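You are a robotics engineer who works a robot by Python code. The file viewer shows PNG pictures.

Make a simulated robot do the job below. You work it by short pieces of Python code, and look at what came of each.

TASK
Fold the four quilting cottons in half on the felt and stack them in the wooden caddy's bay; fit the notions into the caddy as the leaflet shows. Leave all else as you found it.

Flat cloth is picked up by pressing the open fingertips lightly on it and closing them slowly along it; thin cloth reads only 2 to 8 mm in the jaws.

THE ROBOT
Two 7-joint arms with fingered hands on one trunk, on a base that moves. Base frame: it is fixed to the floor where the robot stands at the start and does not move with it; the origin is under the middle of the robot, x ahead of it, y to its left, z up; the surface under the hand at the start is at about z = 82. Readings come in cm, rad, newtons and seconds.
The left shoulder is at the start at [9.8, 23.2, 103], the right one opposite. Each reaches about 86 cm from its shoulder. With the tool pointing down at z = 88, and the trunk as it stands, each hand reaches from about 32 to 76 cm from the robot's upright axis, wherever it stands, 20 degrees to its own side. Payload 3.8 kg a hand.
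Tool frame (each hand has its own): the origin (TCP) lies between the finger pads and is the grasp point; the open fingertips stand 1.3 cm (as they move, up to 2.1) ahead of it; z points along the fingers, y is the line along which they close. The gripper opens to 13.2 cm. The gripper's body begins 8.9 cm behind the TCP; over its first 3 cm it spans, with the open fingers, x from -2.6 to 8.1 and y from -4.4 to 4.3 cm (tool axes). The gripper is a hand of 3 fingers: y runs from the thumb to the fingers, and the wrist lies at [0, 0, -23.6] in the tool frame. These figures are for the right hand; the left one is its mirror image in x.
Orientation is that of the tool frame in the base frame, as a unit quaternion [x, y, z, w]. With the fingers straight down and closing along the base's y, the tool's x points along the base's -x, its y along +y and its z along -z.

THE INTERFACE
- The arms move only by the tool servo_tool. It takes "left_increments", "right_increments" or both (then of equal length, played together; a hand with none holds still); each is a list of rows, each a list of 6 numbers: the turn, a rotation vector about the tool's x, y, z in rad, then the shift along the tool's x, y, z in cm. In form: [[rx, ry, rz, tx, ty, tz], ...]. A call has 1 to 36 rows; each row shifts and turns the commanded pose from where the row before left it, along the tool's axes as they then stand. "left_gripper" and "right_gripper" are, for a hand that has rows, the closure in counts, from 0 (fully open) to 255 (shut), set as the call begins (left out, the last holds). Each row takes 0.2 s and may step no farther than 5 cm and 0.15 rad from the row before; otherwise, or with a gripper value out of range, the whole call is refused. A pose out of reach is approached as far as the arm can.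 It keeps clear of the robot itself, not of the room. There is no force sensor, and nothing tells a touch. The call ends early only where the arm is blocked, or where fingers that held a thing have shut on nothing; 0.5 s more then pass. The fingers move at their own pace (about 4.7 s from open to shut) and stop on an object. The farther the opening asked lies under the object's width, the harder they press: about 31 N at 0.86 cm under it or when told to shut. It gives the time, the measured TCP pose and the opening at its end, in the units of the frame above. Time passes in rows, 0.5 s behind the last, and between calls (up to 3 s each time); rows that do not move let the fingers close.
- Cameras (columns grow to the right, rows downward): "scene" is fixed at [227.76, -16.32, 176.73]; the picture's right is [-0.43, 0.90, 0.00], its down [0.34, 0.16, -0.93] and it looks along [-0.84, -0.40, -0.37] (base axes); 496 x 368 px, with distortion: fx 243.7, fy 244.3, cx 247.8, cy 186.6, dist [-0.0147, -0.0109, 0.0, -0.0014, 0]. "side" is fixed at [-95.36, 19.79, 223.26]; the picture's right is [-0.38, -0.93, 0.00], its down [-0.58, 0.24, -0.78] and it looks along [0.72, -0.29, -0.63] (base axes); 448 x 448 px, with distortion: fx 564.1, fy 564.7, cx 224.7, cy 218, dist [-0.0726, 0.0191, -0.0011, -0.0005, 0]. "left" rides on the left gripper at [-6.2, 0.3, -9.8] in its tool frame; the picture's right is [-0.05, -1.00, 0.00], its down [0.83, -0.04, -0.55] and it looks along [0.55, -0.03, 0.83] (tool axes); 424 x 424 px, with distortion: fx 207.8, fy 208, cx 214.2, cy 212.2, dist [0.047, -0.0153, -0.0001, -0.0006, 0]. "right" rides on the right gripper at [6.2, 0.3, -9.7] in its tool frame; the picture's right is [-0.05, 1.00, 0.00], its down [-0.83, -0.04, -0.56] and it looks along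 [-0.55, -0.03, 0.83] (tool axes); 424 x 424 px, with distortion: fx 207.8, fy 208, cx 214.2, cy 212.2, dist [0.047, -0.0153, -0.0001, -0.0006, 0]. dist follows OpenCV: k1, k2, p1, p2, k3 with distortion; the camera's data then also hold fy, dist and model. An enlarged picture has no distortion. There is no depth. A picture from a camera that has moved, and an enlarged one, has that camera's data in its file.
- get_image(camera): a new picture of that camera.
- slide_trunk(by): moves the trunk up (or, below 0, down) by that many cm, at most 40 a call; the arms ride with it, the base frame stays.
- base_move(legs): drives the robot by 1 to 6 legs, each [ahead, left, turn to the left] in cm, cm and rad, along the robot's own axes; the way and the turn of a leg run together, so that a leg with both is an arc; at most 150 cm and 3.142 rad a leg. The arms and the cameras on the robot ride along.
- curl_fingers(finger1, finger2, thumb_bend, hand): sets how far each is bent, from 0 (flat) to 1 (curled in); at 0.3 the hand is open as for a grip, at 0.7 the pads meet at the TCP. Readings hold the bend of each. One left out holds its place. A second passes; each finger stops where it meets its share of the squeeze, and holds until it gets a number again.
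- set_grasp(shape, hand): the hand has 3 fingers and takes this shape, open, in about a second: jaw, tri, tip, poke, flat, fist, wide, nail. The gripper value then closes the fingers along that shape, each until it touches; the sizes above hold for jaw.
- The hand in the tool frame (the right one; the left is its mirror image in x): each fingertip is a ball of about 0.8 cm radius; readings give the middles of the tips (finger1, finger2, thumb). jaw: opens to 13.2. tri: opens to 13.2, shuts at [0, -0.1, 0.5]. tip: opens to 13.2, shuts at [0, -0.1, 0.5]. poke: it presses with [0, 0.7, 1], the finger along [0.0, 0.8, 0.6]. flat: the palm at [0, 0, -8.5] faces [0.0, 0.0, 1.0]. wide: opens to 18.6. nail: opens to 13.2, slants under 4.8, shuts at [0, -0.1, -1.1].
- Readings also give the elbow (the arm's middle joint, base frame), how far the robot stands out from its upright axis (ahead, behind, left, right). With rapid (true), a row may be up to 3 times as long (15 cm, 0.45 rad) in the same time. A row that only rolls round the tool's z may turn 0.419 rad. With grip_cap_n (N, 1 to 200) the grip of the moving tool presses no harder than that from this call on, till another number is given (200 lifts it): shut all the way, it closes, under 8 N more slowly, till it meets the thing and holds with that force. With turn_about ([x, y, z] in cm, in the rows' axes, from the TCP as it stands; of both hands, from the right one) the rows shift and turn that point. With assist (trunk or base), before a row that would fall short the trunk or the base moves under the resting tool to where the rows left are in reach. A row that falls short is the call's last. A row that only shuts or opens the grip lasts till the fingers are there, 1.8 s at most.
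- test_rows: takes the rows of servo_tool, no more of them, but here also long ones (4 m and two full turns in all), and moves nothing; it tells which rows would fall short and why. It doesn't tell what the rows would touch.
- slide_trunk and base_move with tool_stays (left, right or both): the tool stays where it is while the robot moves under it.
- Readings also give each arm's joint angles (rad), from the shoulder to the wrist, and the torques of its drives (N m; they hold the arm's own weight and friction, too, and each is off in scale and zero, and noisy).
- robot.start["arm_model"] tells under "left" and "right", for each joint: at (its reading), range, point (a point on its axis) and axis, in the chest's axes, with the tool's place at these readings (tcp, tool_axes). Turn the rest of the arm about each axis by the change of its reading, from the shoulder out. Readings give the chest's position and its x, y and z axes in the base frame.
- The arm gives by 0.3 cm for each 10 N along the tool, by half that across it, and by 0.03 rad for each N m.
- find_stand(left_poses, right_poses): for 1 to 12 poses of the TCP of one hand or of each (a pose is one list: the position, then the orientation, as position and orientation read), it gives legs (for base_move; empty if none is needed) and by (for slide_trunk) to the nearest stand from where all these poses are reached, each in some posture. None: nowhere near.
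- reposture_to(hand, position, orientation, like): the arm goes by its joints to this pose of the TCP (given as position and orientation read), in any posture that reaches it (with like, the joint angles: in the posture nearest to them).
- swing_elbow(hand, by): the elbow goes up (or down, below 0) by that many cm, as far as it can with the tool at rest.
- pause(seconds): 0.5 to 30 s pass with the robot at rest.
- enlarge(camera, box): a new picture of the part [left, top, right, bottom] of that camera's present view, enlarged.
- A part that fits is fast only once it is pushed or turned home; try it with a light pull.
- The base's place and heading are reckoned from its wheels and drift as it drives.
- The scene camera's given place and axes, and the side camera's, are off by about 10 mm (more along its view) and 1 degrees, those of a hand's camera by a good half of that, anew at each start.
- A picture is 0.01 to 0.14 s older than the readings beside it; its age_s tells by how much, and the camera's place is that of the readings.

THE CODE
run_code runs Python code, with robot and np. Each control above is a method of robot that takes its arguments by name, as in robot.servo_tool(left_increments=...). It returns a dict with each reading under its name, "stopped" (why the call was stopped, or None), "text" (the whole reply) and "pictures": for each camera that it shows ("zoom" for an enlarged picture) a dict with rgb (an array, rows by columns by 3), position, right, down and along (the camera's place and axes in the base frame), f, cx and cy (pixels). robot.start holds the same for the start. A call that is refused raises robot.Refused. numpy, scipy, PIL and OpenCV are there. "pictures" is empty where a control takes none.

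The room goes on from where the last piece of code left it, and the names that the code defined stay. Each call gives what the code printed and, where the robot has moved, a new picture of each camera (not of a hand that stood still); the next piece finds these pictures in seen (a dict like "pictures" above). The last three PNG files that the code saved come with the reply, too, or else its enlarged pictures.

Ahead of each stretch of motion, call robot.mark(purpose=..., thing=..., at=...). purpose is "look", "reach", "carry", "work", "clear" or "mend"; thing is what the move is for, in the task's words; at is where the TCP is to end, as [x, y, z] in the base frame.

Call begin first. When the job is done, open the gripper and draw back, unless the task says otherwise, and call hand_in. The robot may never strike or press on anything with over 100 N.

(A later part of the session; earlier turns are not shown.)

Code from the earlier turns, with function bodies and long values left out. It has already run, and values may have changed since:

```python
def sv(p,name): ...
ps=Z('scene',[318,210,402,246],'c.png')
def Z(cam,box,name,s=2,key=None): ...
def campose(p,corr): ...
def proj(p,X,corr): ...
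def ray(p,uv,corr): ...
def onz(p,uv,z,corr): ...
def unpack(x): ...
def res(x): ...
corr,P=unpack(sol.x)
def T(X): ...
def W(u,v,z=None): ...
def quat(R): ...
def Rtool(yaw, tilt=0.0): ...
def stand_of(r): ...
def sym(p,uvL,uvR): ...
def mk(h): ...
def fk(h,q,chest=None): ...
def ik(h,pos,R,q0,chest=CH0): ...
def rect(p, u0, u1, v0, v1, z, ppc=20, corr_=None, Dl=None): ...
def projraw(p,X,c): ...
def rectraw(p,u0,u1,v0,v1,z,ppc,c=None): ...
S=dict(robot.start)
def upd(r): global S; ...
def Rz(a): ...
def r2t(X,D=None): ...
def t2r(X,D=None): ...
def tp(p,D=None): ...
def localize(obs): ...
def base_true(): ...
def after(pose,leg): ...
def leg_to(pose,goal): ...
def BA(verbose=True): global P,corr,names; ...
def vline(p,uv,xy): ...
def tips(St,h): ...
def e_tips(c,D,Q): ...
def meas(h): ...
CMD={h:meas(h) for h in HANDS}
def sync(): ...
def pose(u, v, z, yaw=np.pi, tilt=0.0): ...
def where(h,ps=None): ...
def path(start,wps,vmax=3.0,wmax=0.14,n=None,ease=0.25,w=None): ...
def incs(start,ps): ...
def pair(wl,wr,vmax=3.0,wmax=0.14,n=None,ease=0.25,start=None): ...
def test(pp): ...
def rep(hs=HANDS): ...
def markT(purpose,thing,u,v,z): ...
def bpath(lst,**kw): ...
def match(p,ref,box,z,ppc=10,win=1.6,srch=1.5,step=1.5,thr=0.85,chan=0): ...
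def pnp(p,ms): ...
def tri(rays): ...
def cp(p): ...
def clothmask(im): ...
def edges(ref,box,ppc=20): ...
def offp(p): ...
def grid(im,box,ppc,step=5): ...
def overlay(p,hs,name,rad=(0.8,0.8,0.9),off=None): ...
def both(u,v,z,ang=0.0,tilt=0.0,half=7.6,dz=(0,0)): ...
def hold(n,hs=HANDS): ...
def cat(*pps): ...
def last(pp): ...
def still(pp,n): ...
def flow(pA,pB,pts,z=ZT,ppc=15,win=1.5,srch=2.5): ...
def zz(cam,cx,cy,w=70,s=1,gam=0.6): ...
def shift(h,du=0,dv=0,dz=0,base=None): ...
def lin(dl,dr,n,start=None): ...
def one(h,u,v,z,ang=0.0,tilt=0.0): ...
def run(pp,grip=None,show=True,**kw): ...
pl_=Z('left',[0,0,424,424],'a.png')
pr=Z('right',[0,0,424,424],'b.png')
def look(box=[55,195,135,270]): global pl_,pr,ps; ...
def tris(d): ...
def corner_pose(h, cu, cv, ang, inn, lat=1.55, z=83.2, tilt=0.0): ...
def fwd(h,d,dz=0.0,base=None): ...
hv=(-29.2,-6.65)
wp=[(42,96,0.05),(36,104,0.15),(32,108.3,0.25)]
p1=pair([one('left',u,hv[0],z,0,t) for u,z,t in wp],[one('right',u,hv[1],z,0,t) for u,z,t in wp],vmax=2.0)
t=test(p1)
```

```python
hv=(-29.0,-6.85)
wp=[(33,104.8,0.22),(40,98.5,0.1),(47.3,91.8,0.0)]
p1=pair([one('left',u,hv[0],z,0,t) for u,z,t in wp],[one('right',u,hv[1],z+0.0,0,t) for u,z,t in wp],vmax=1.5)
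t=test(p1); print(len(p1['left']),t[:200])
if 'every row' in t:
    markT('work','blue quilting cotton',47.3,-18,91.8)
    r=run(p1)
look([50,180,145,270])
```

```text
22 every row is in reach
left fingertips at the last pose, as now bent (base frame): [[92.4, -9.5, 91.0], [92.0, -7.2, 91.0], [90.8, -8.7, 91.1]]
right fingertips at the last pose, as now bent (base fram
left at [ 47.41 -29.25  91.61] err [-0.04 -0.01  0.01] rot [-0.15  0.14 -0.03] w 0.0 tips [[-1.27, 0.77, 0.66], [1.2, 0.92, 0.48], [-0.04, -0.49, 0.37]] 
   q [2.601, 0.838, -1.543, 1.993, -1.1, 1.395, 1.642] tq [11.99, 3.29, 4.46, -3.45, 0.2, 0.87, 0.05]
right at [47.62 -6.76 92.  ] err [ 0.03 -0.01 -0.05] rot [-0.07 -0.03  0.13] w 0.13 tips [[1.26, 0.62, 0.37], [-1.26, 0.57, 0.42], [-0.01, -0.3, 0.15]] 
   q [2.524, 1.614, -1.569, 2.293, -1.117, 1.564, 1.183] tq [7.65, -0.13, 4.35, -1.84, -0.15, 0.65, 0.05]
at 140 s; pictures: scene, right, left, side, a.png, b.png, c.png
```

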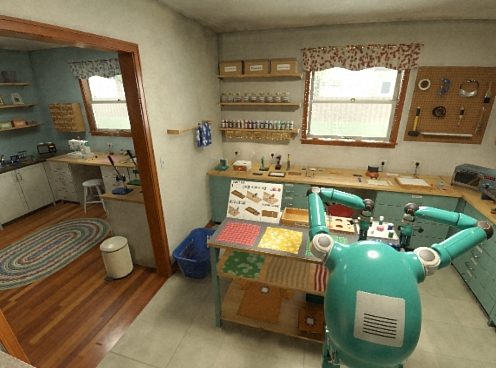

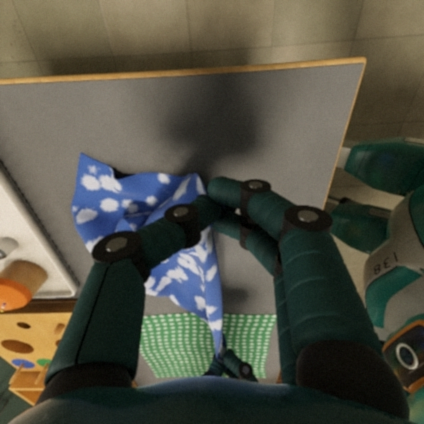

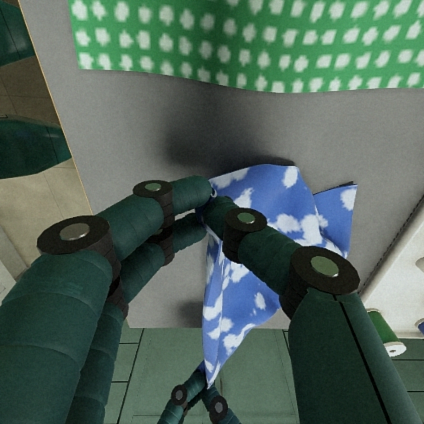

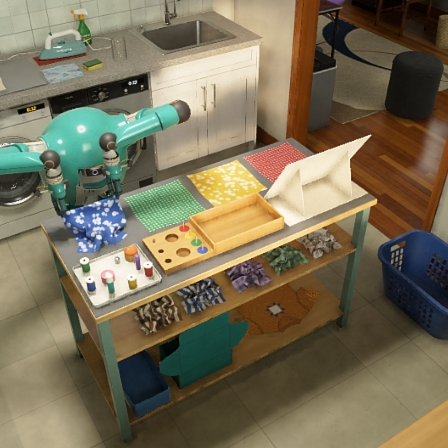

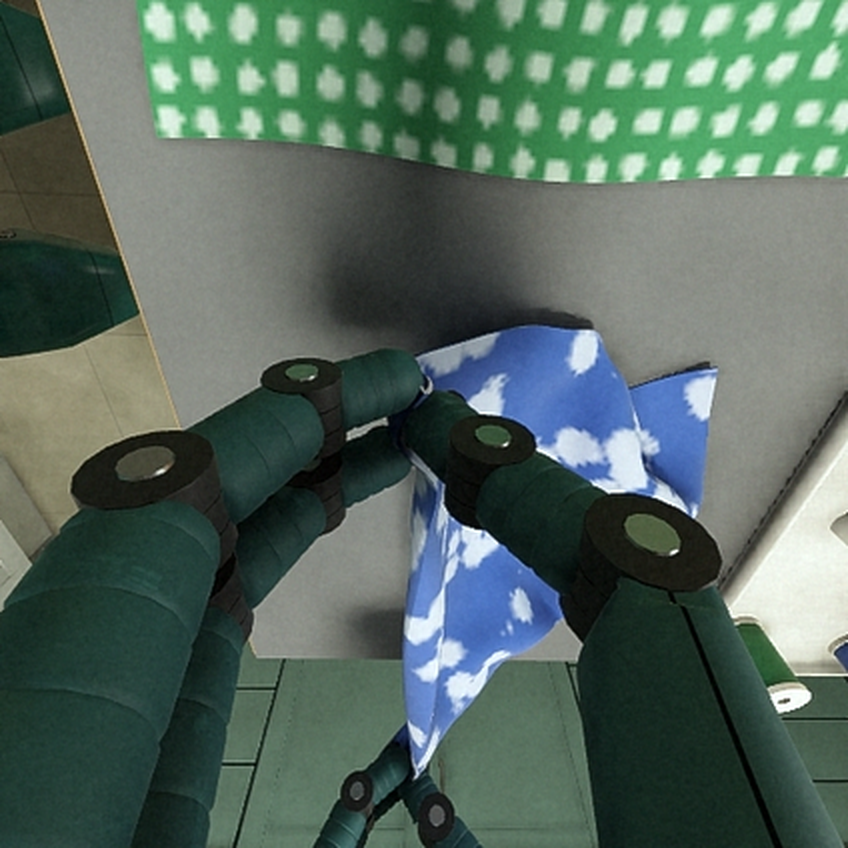

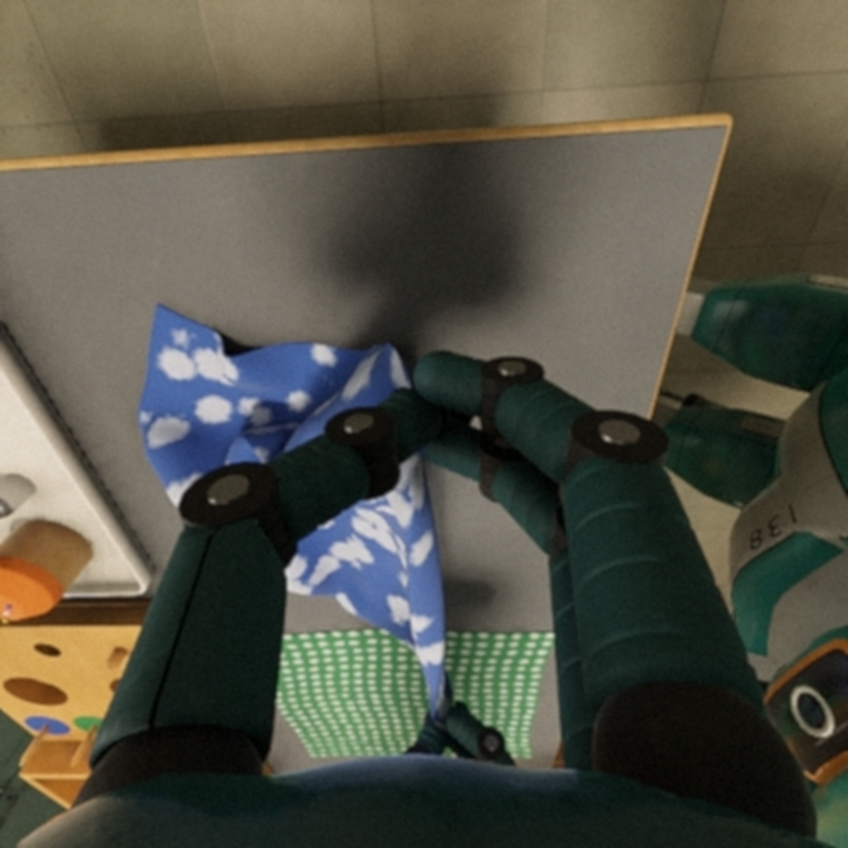

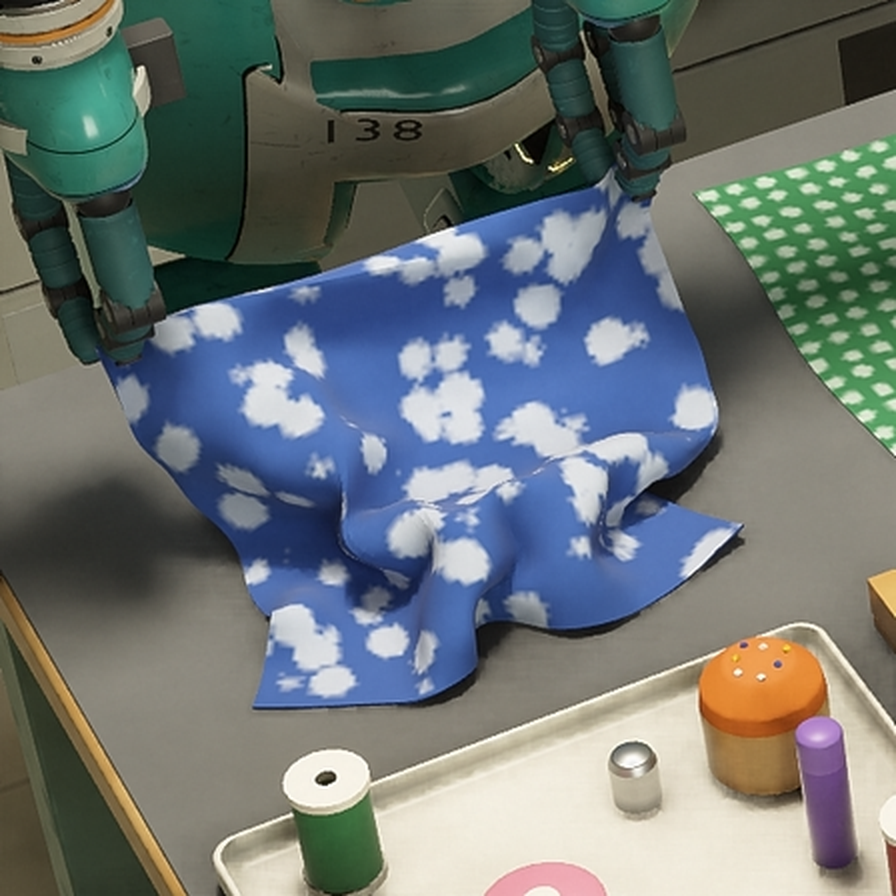

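```python
hv=(-28.35,-7.5)
wp=[(44,96,0.05),(37,104,0.15),(33,108.3,0.22)]
p1=pair([one('left',u,hv[0],z,0,t) for u,z,t in wp],[one('right',u,hv[1],z,0,t) for u,z,t in wp],vmax=2.0)
markT('mend','blue quilting cotton',33,-18,108.3)
r=run(p1); look([50,165,150,265])
```

```text
left at [ 33.04 -28.7  108.08] err [-0.08 -0.13 -0.02] rot [-0.15 -0.19 -0.  ] w 0.0 tips [[-1.28, 0.65, 0.49], [1.22, 0.71, 0.43], [0.02, -0.31, 0.43]] 
   q [2.761, 0.731, -1.51, 1.316, -1.155, 1.698, 1.182] tq [13.89, 3.22, 4.97, -4.04, -0.09, -0.13, 0.12]
right at [ 33.21  -7.36 108.41] err [-0.09  0.01 -0.14] rot [ 0.05 -0.01 -0.03] w 0.12 tips [[1.26, 0.62, 0.37], [-1.26, 0.57, 0.42], [-0.01, -0.3, 0.15]] 
   q [2.69, 1.33, -1.48, 1.618, -1.203, 1.798, 0.892] tq [10.4, -1.42, 5.35, -2.39, -0.2, -0.17, 0.07]
at 144 s; pictures: scene, right, left, side, a.png, b.png, c.png
```

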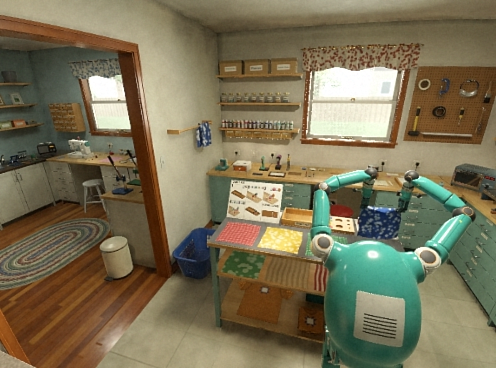

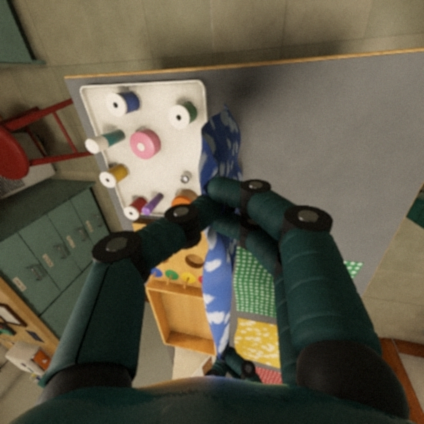

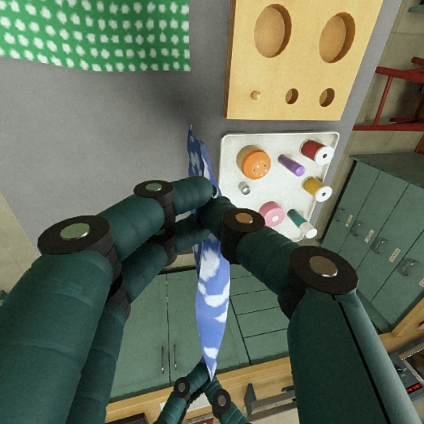

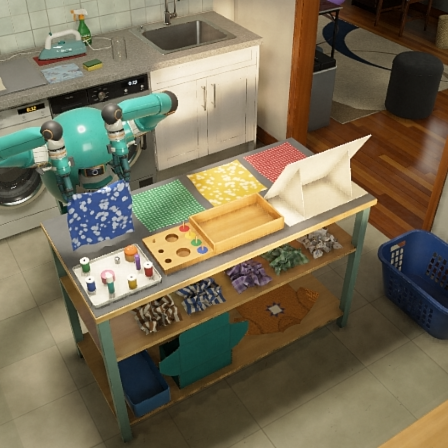

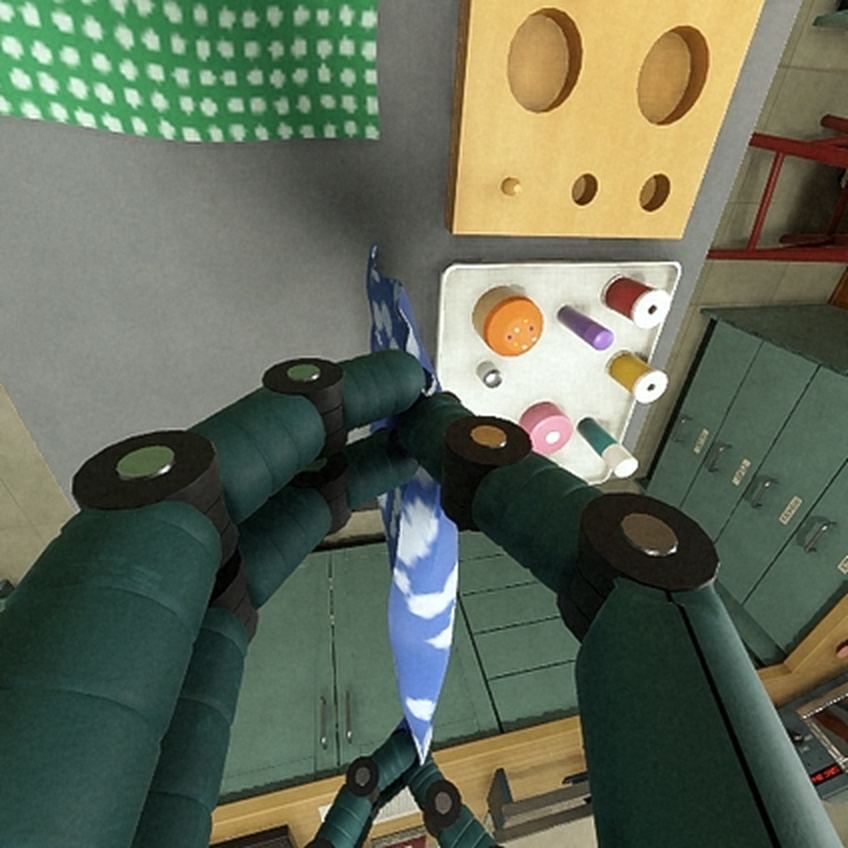

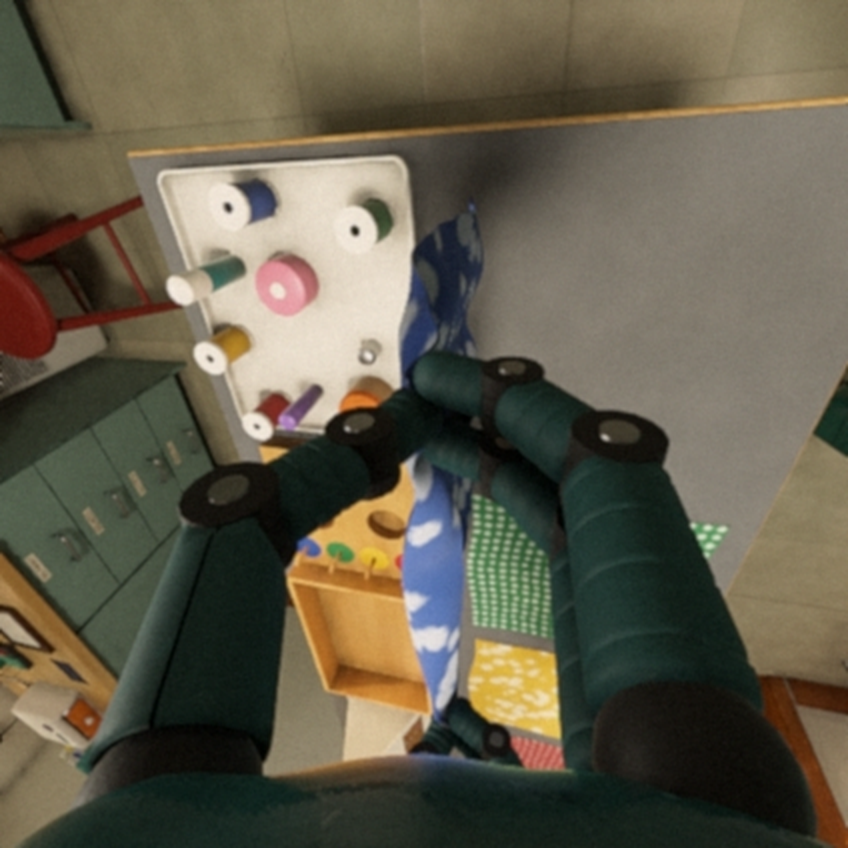

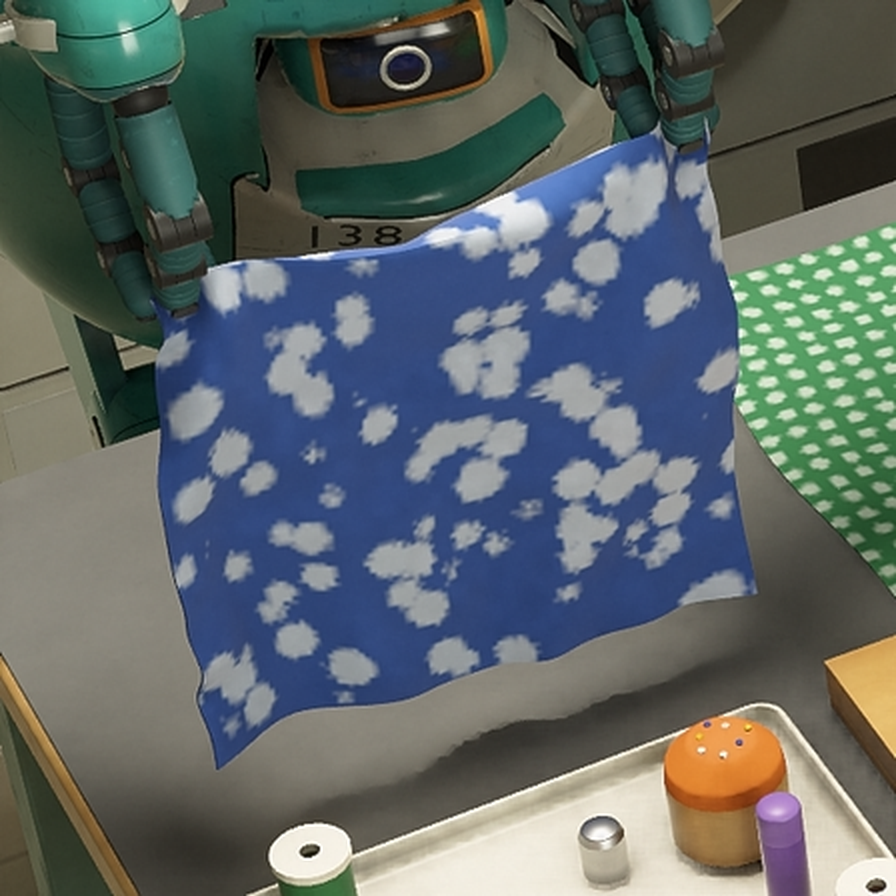

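```python
rep()
print(S.keys())
```

```text
left at [ 33.04 -28.7  108.08] err [-0.08 -0.13 -0.02] rot [-0.15 -0.19 -0.  ] w 0.0 tips [[-1.28, 0.65, 0.49], [1.22, 0.71, 0.43], [0.02, -0.31, 0.43]] 
   q [2.761, 0.731, -1.51, 1.316, -1.155, 1.698, 1.182] tq [13.89, 3.22, 4.97, -4.04, -0.09, -0.13, 0.12]
right at [ 33.21  -7.36 108.41] err [-0.09  0.01 -0.14] rot [ 0.05 -0.01 -0.03] w 0.12 tips [[1.26, 0.62, 0.37], [-1.26, 0.57, 0.42], [-0.01, -0.3, 0.15]] 
   q [2.69, 1.33, -1.48, 1.618, -1.203, 1.798, 0.892] tq [10.4, -1.42, 5.35, -2.39, -0.2, -0.17, 0.07]
dict_keys(['stopped', 'text', 'time', 'left_position', 'left_orientation', 'left_grip_width', 'left_shape', 'left_bend', 'left_fingertips', 'left_joint angles', 'left_joint torques', 'left_elbow', 'right_position', 'right_orientation', 'right_grip_width', 'right_shape', 'right_bend', 'right_fingertips', 'right_joint angles', 'right_joint torques', 'right_elbow', 'trunk travel left (down, up)', 'robot x, y, heading', 'stands out', 'chest position', 'chest axes', 'pictures', 'arm_model', 'cut short', "left joints allow a turn about the tool's z of", "right joints allow a turn about the tool's z of", 'stopped in row 3 (left hand)', 'stopped in row 1 (right hand)'])
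at 144 s; pictures: none, as the robot has not moved
```

```python
look([40,120,165,270])
```

```text
at 145 s; pictures: a.png, b.png, c.png
```

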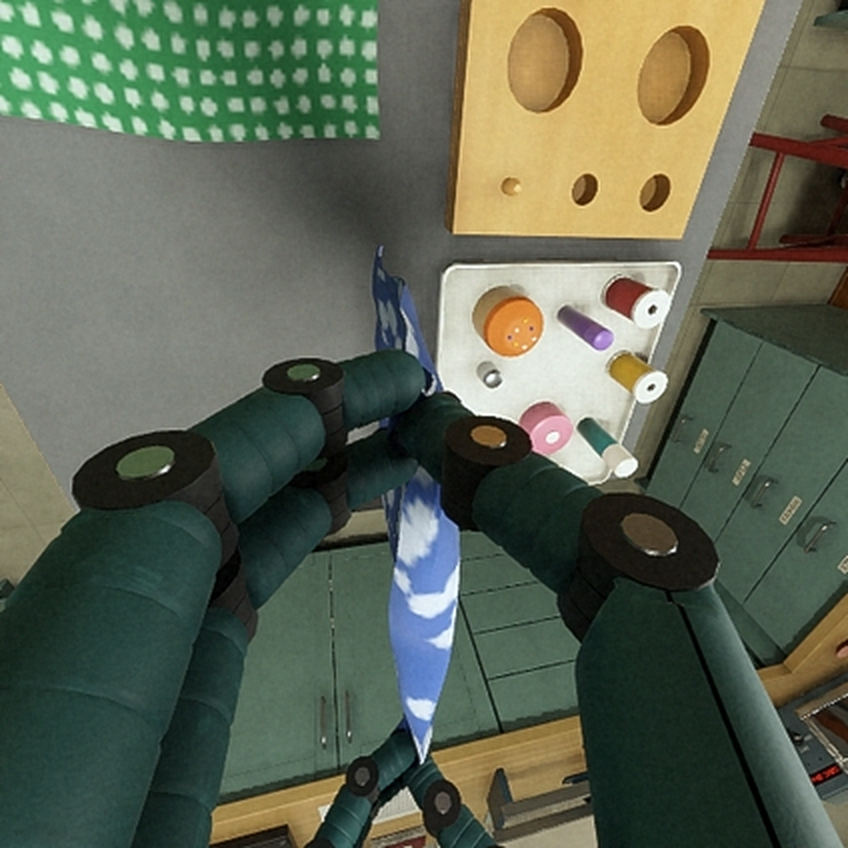

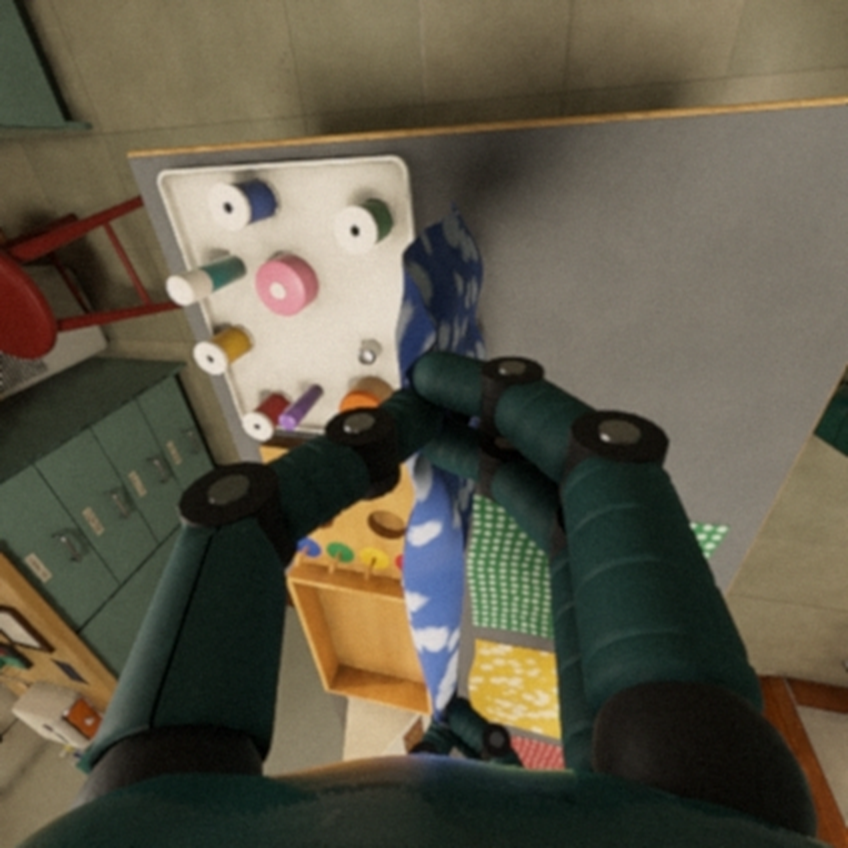

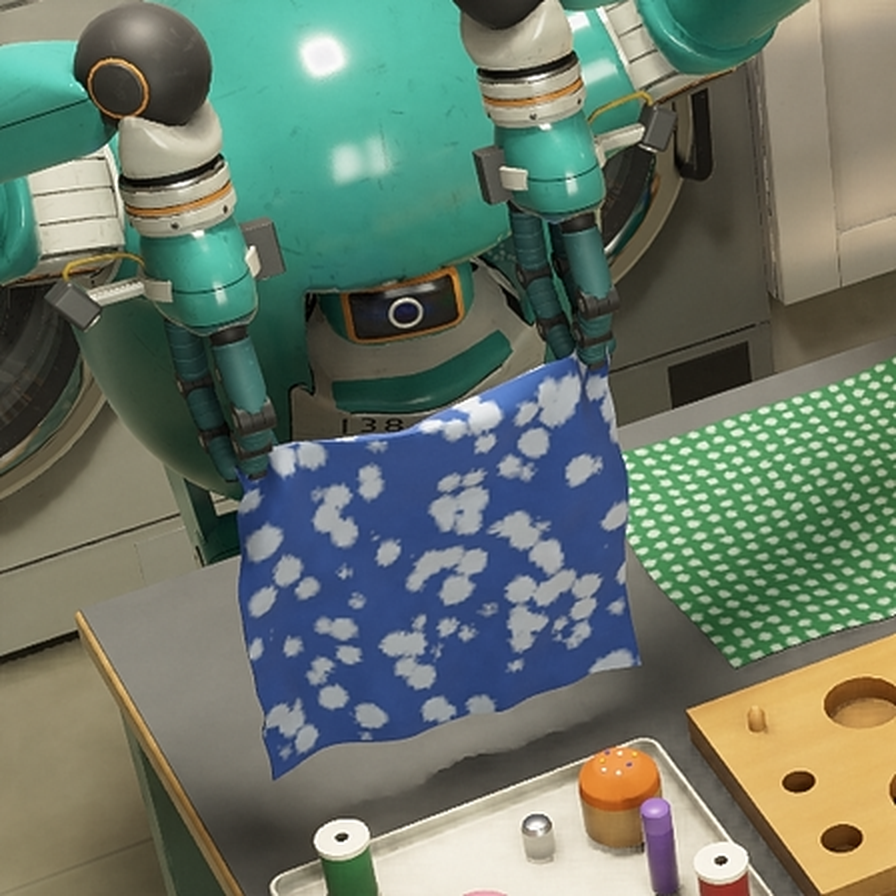

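```python
vl,vr=-28.35,-7.5
wp=[(34.0,105.0,0.2),(37.5,102.3,0.15),(41.5,99.0,0.08)]
pp=pair([one('left',u,vl,z,0,t) for u,z,t in wp],[one('right',u,vr,z,0,t) for u,z,t in wp],vmax=1.5)
print(len(pp['left']),test(pp))
markT('work','blue quilting cotton',41.5,-18,99)
run(pp)
look([40,140,165,270])
```

```text
13 every row is in reach
left fingertips at the last pose, as now bent (base frame): [[86.5, -10.4, 98.2], [85.9, -8.1, 98.2], [85.2, -9.5, 98.4]]
right fingertips at the last pose, as now bent (base frame): [[80.7, 12.6, 98.7], [81.3, 10.3, 98.7], [80.2, 11.2, 99.1]]
left at [ 41.55 -28.61  98.77] err [-0.1  -0.03 -0.03] rot [-0.05  0.15  0.15] w 0.0 tips [[-1.28, 0.65, 0.49], [1.22, 0.71, 0.43], [0.02, -0.31, 0.43]] 
   q [2.662, 0.819, -1.492, 1.737, -1.087, 1.557, 1.471] tq [12.91, 3.16, 5.7, -3.91, 0.02, 0.09, 0.02]
right at [41.75 -7.27 99.15] err [-0.08  0.12 -0.1 ] rot [ 0.11 -0.1  -0.11] w 0.12 tips [[1.26, 0.62, 0.37], [-1.26, 0.57, 0.42], [-0.01, -0.3, 0.15]] 
   q [2.599, 1.504, -1.503, 2.028, -1.103, 1.693, 1.093] tq [9.03, -1.67, 5.75, -2.56, -0.02, 0.03, 0.08]
at 148 s; pictures: scene, right, left, side, a.png, b.png, c.png
```

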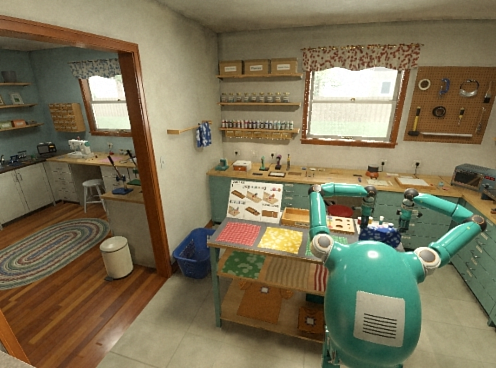

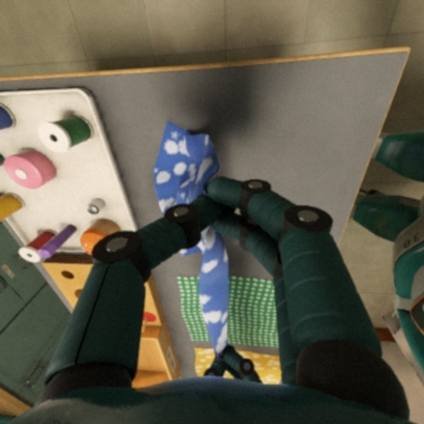

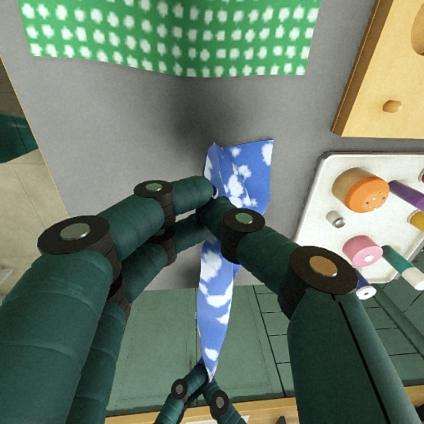

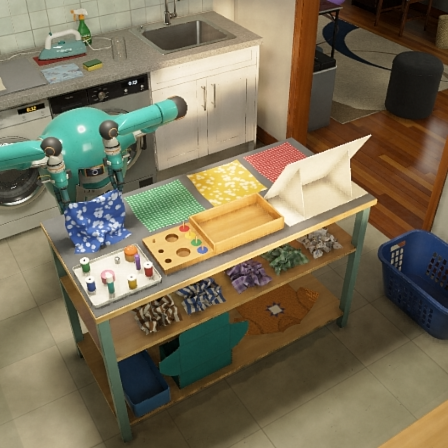

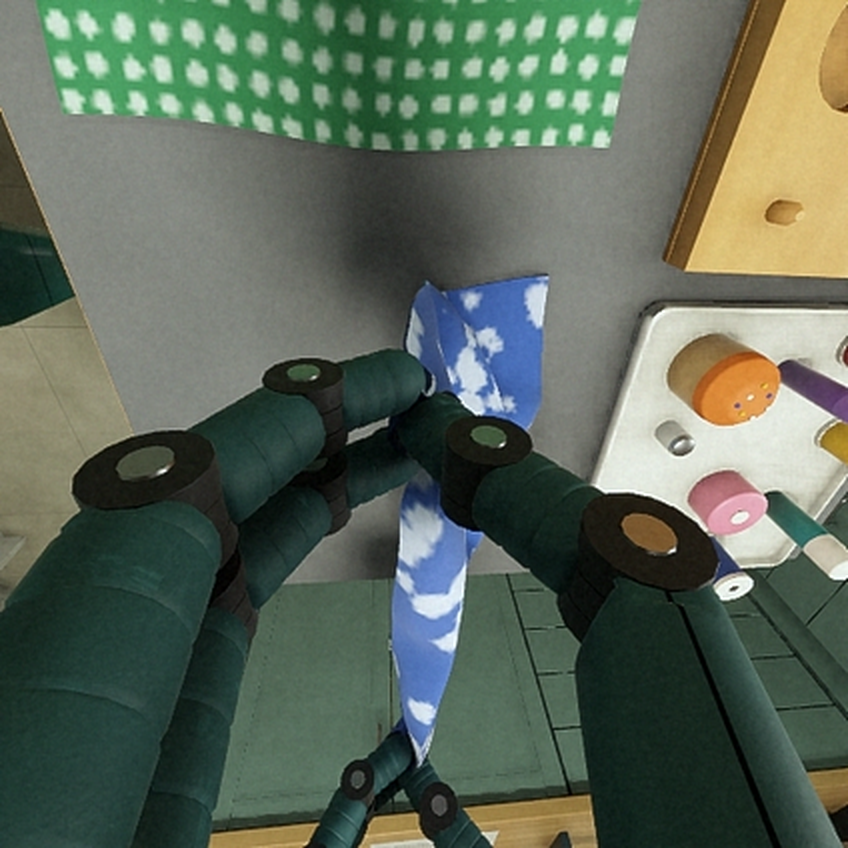

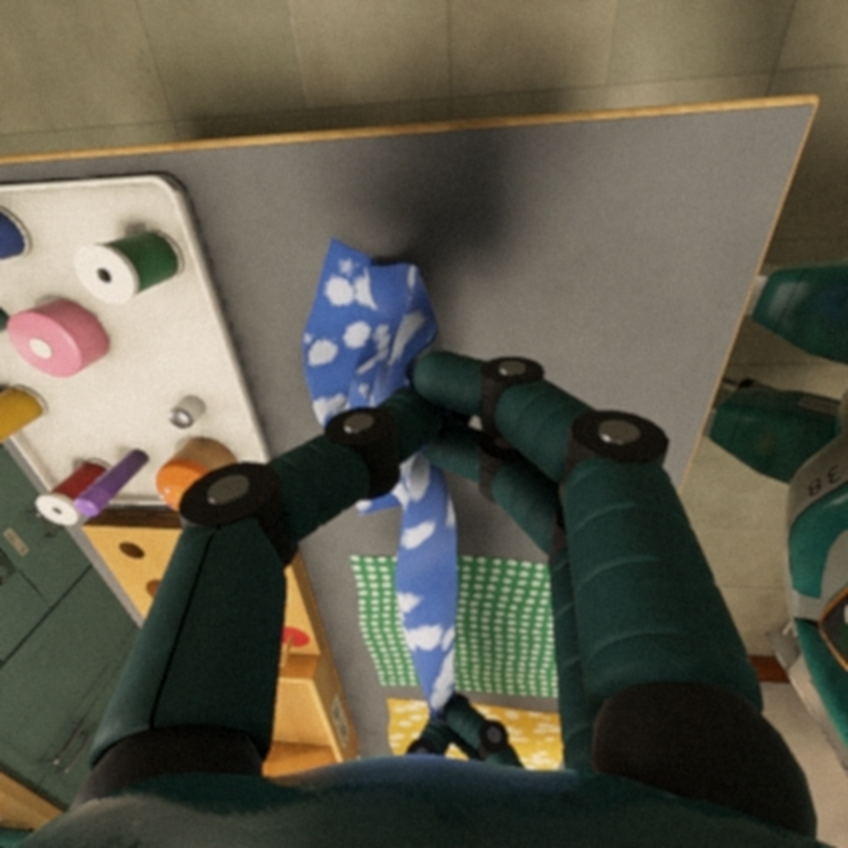

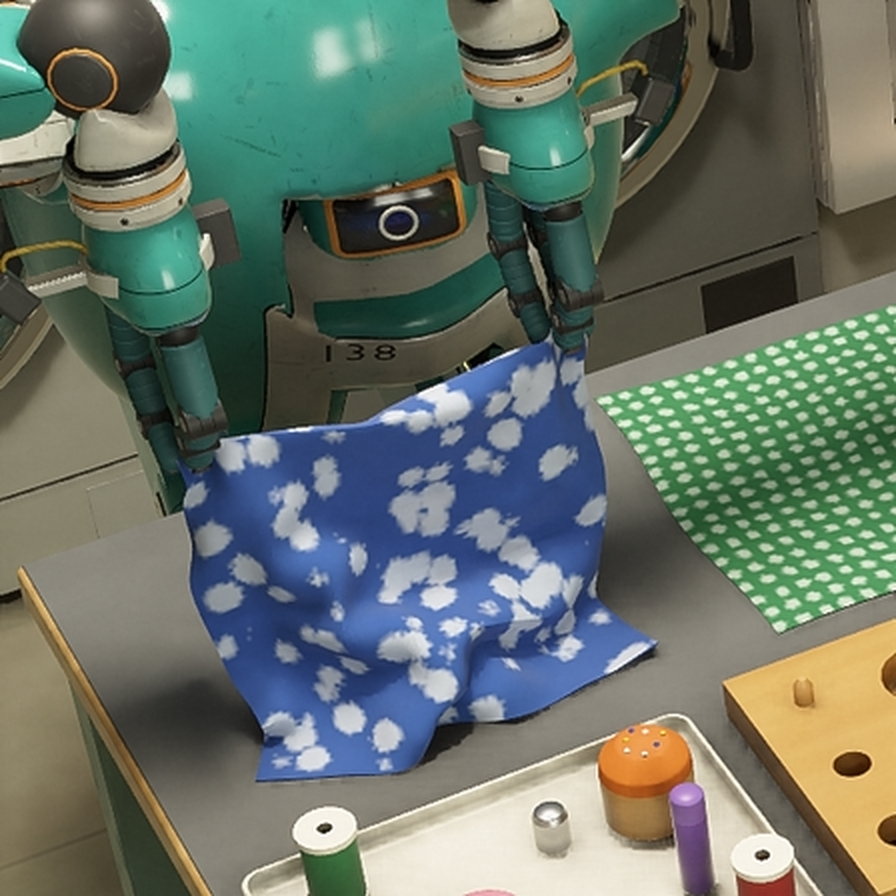

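```python
o=tris(dict(bl=dict(l=(548,276),s=(656,645)),br=dict(r=(333,239),s=(257,781))))
print(np.linalg.norm(o['bl']-o['br']))
for uv in [(415,768),(440,725),(505,722),(597,598),(262,740)]:
    print(uv,T(onz(ps,uv,82.15,corr)))
```

```text
bl [ 32.55 -28.1   82.66] [0.02, 0.02]
br [34.32 -5.22 81.89] [0.04, 0.04]
22.95865621712521
(415, 768) [ 30.5  -12.8   82.15]
(440, 725) [ 33.12 -15.3   82.15]
(505, 722) [ 31.47 -18.45  82.15]
(597, 598) [ 38.78 -27.15  82.15]
(262, 740) [37.09 -6.51 82.15]
at 148 s; pictures: none, as the robot has not moved
```

```python
wp=[(46,96.7,0.04),(50.0,94.0,0.0)]
pp=pair([one('left',u,vl,z,0,t) for u,z,t in wp],[one('right',u,vr,z,0,t) for u,z,t in wp],vmax=1.5)
print(len(pp['left']),test(pp))
run(pp)
look([40,140,165,270])
```

```text
10 every row is in reach
left fingertips at the last pose, as now bent (base frame): [[94.7, -8.3, 93.3], [94.1, -5.9, 93.3], [93.5, -7.4, 93.4]]
right fingertips at the last pose, as now bent (base frame): [[89.0, 14.7, 93.8], [89.6, 12.4, 93.8], [88.4, 13.4, 94.1]]
left at [ 49.98 -28.71  93.8 ] err [-0.14 -0.15  0.  ] rot [-0.22  0.05  0.13] w 0.0 tips [[-1.28, 0.65, 0.49], [1.22, 0.71, 0.43], [0.02, -0.31, 0.43]] 
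   q [2.649, 0.829, -1.496, 2.019, -1.038, 1.421, 1.702] tq [11.28, 2.77, 5.39, -3.65, 0.1, -0.05, 0.14]
right at [50.31 -7.3  94.14] err [-0.02  0.1  -0.11] rot [-0.12 -0.28 -0.13] w 0.12 tips [[1.15, 0.67, 0.29], [-1.26, 0.57, 0.42], [-0.01, -0.3, 0.15]] 
   q [2.546, 1.634, -1.48, 2.342, -1.03, 1.616, 1.251] tq [6.56, -1.7, 5.03, -2.53, 0.09, 0.02, 0.09]
at 151 s; pictures: scene, right, left, side, a.png, b.png, c.png
```

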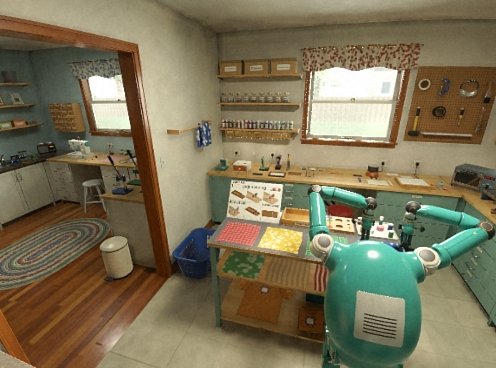

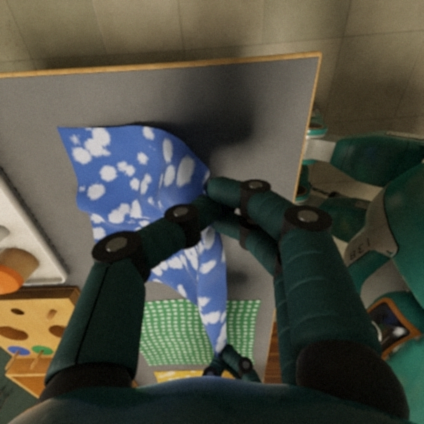

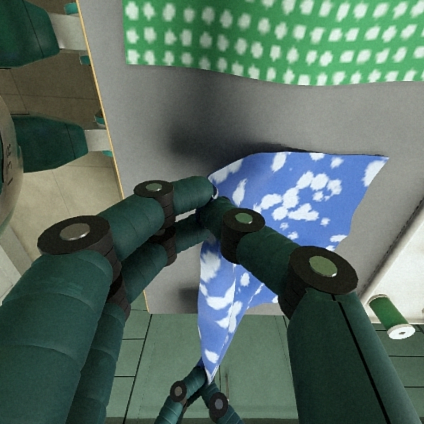

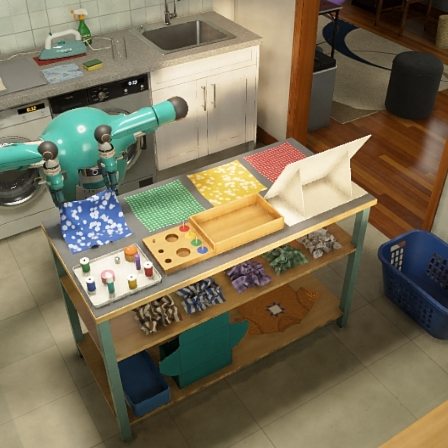

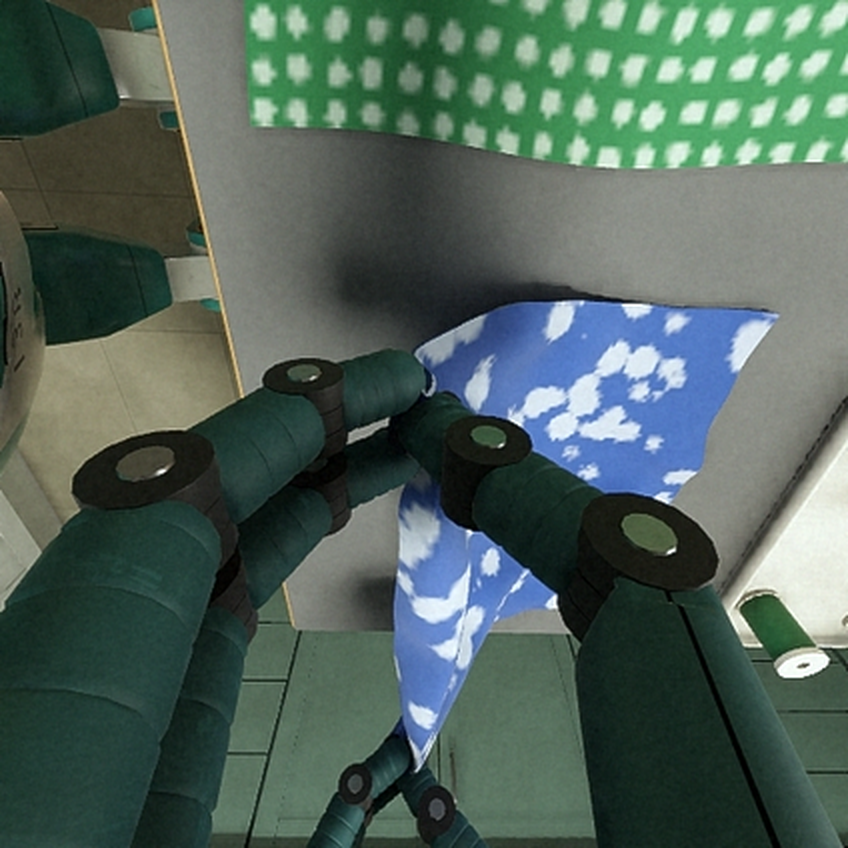

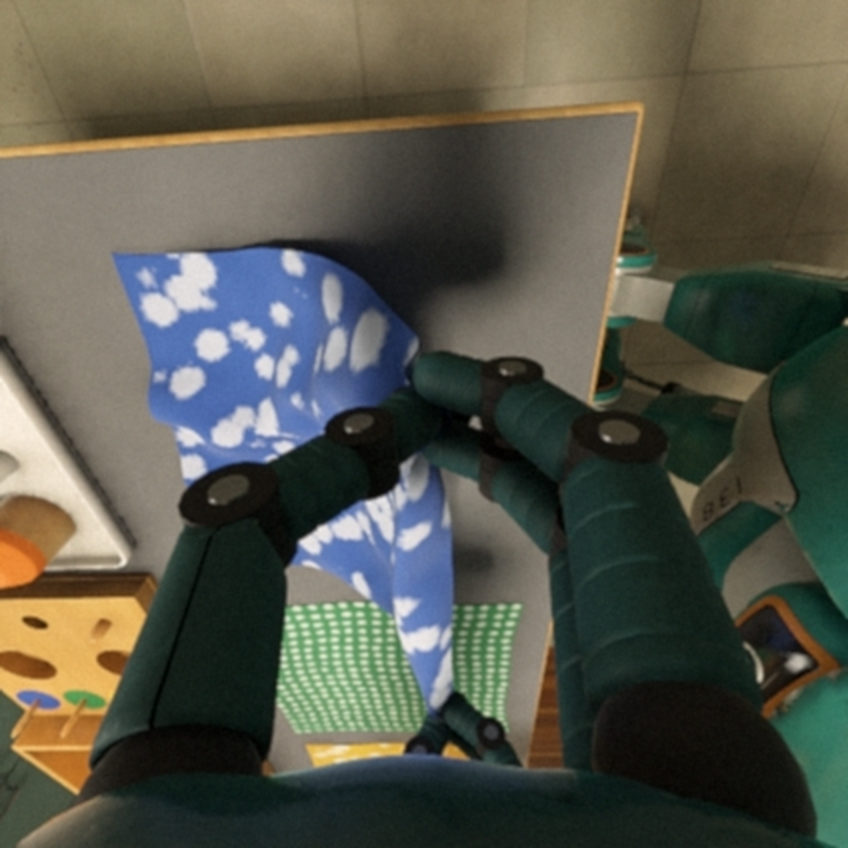

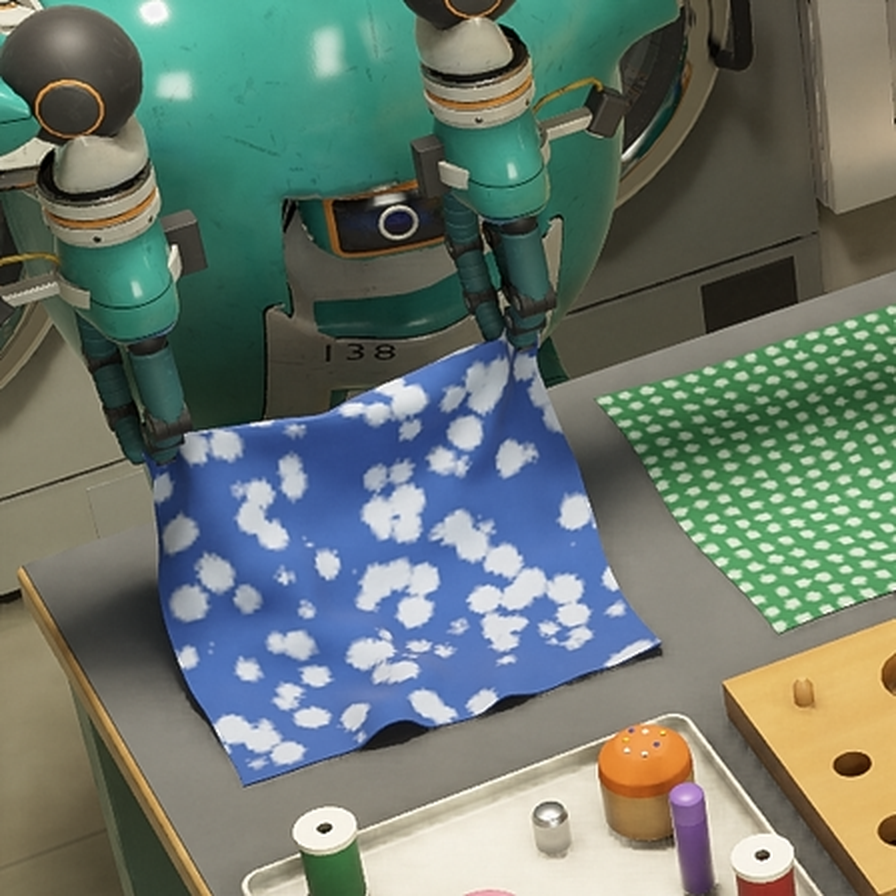

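```python
o=tris(dict(bl=dict(l=(779,315),s=(662,641)),br=dict(r=(112,253),s=(245,785))))
print(np.linalg.norm(o['bl']-o['br']))
for uv in [(300,769),(360,748),(450,724),(570,685),(620,665)]:
    print(uv,T(onz(ps,uv,82.3,corr)))
L,Rr=offp(pl_),offp(pr)
for uv in [(700,308),(640,304),(580,300),(520,303)]: print('l',uv,T(onz(L,uv,82.6,corr)))
for uv in [(170,253),(230,250),(280,246)]: print('r',uv,T(onz(Rr,uv,82.3,corr)))
```

```text
bl [ 32.48 -28.35  82.88] [0.08, 0.08]
br [34.26 -4.47 81.96] [0.02, 0.02]
23.970084112780995
(300, 769) [33.54 -7.4  82.3 ]
(360, 748) [ 33.46 -10.81  82.3 ]
(450, 724) [ 32.74 -15.76  82.3 ]
(570, 685) [ 32.31 -22.71  82.3 ]
(620, 665) [ 32.43 -25.79  82.3 ]
l (700, 308) [ 36.29 -28.38  82.6 ]
l (640, 304) [ 39.28 -28.45  82.6 ]
l (580, 300) [ 42.22 -28.53  82.6 ]
l (520, 303) [ 45.06 -28.27  82.6 ]
r (170, 253) [37.39 -4.55 82.3 ]
r (230, 250) [40.41 -4.58 82.3 ]
r (280, 246) [42.93 -4.53 82.3 ]
at 151 s; pictures: none, as the robot has not moved
```

```python
wl=[one('left',45.0,-27.7,93.3,0,-0.08),one('left',39.6,-27.2,90.8,0,-0.17),one('left',36.0,-26.95,87.6,0,-0.24),one('left',34.3,-26.95,84.9,0,-0.28)]
wr=[one('right',46.2,-6.8,92.9,0,-0.08),one('right',41.2,-6.3,90.4,0,-0.17),one('right',37.7,-6.0,87.4,0,-0.24),one('right',36.1,-6.0,84.9,0,-0.28)]
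pp=pair(wl,wr,vmax=1.6)
print(len(pp['left']),test(pp))
markT('work','blue quilting cotton',35,-16.5,84.9)
run(pp)
look([50,180,145,270])
```

```text
17 every row is in reach
left fingertips at the last pose, as now bent (base frame): [[79.3, -10.8, 84.4], [78.7, -8.5, 84.4], [78.0, -9.9, 84.2]]
right fingertips at the last pose, as now bent (base frame): [[75.2, 12.8, 84.9], [75.9, 10.4, 84.8], [74.6, 11.4, 84.9]]
left at [ 34.27 -27.28  84.64] err [-0.16 -0.13 -0.06] rot [ 0.07 -0.08 -0.07] w 0.0 tips [[-1.28, 0.65, 0.49], [1.22, 0.71, 0.43], [0.02, -0.31, 0.43]] 
   q [2.328, 0.579, -1.588, 1.21, -1.028, 1.585, 1.084] tq [16.9, 3.56, 5.83, -2.65, 0.38, 0.26, 0.07]
right at [36.36 -5.84 85.1 ] err [-0.05  0.05 -0.05] rot [-0.01 -0.28 -0.06] w 0.11 tips [[1.15, 0.67, 0.29], [-1.26, 0.57, 0.42], [-0.01, -0.3, 0.15]] 
   q [2.278, 1.285, -1.663, 1.658, -1.087, 1.62, 0.806] tq [12.26, 1.73, 5.93, -1.17, 0.32, 0.3, 0.04]
at 154 s; pictures: scene, right, left, side, a.png, b.png, c.png
```

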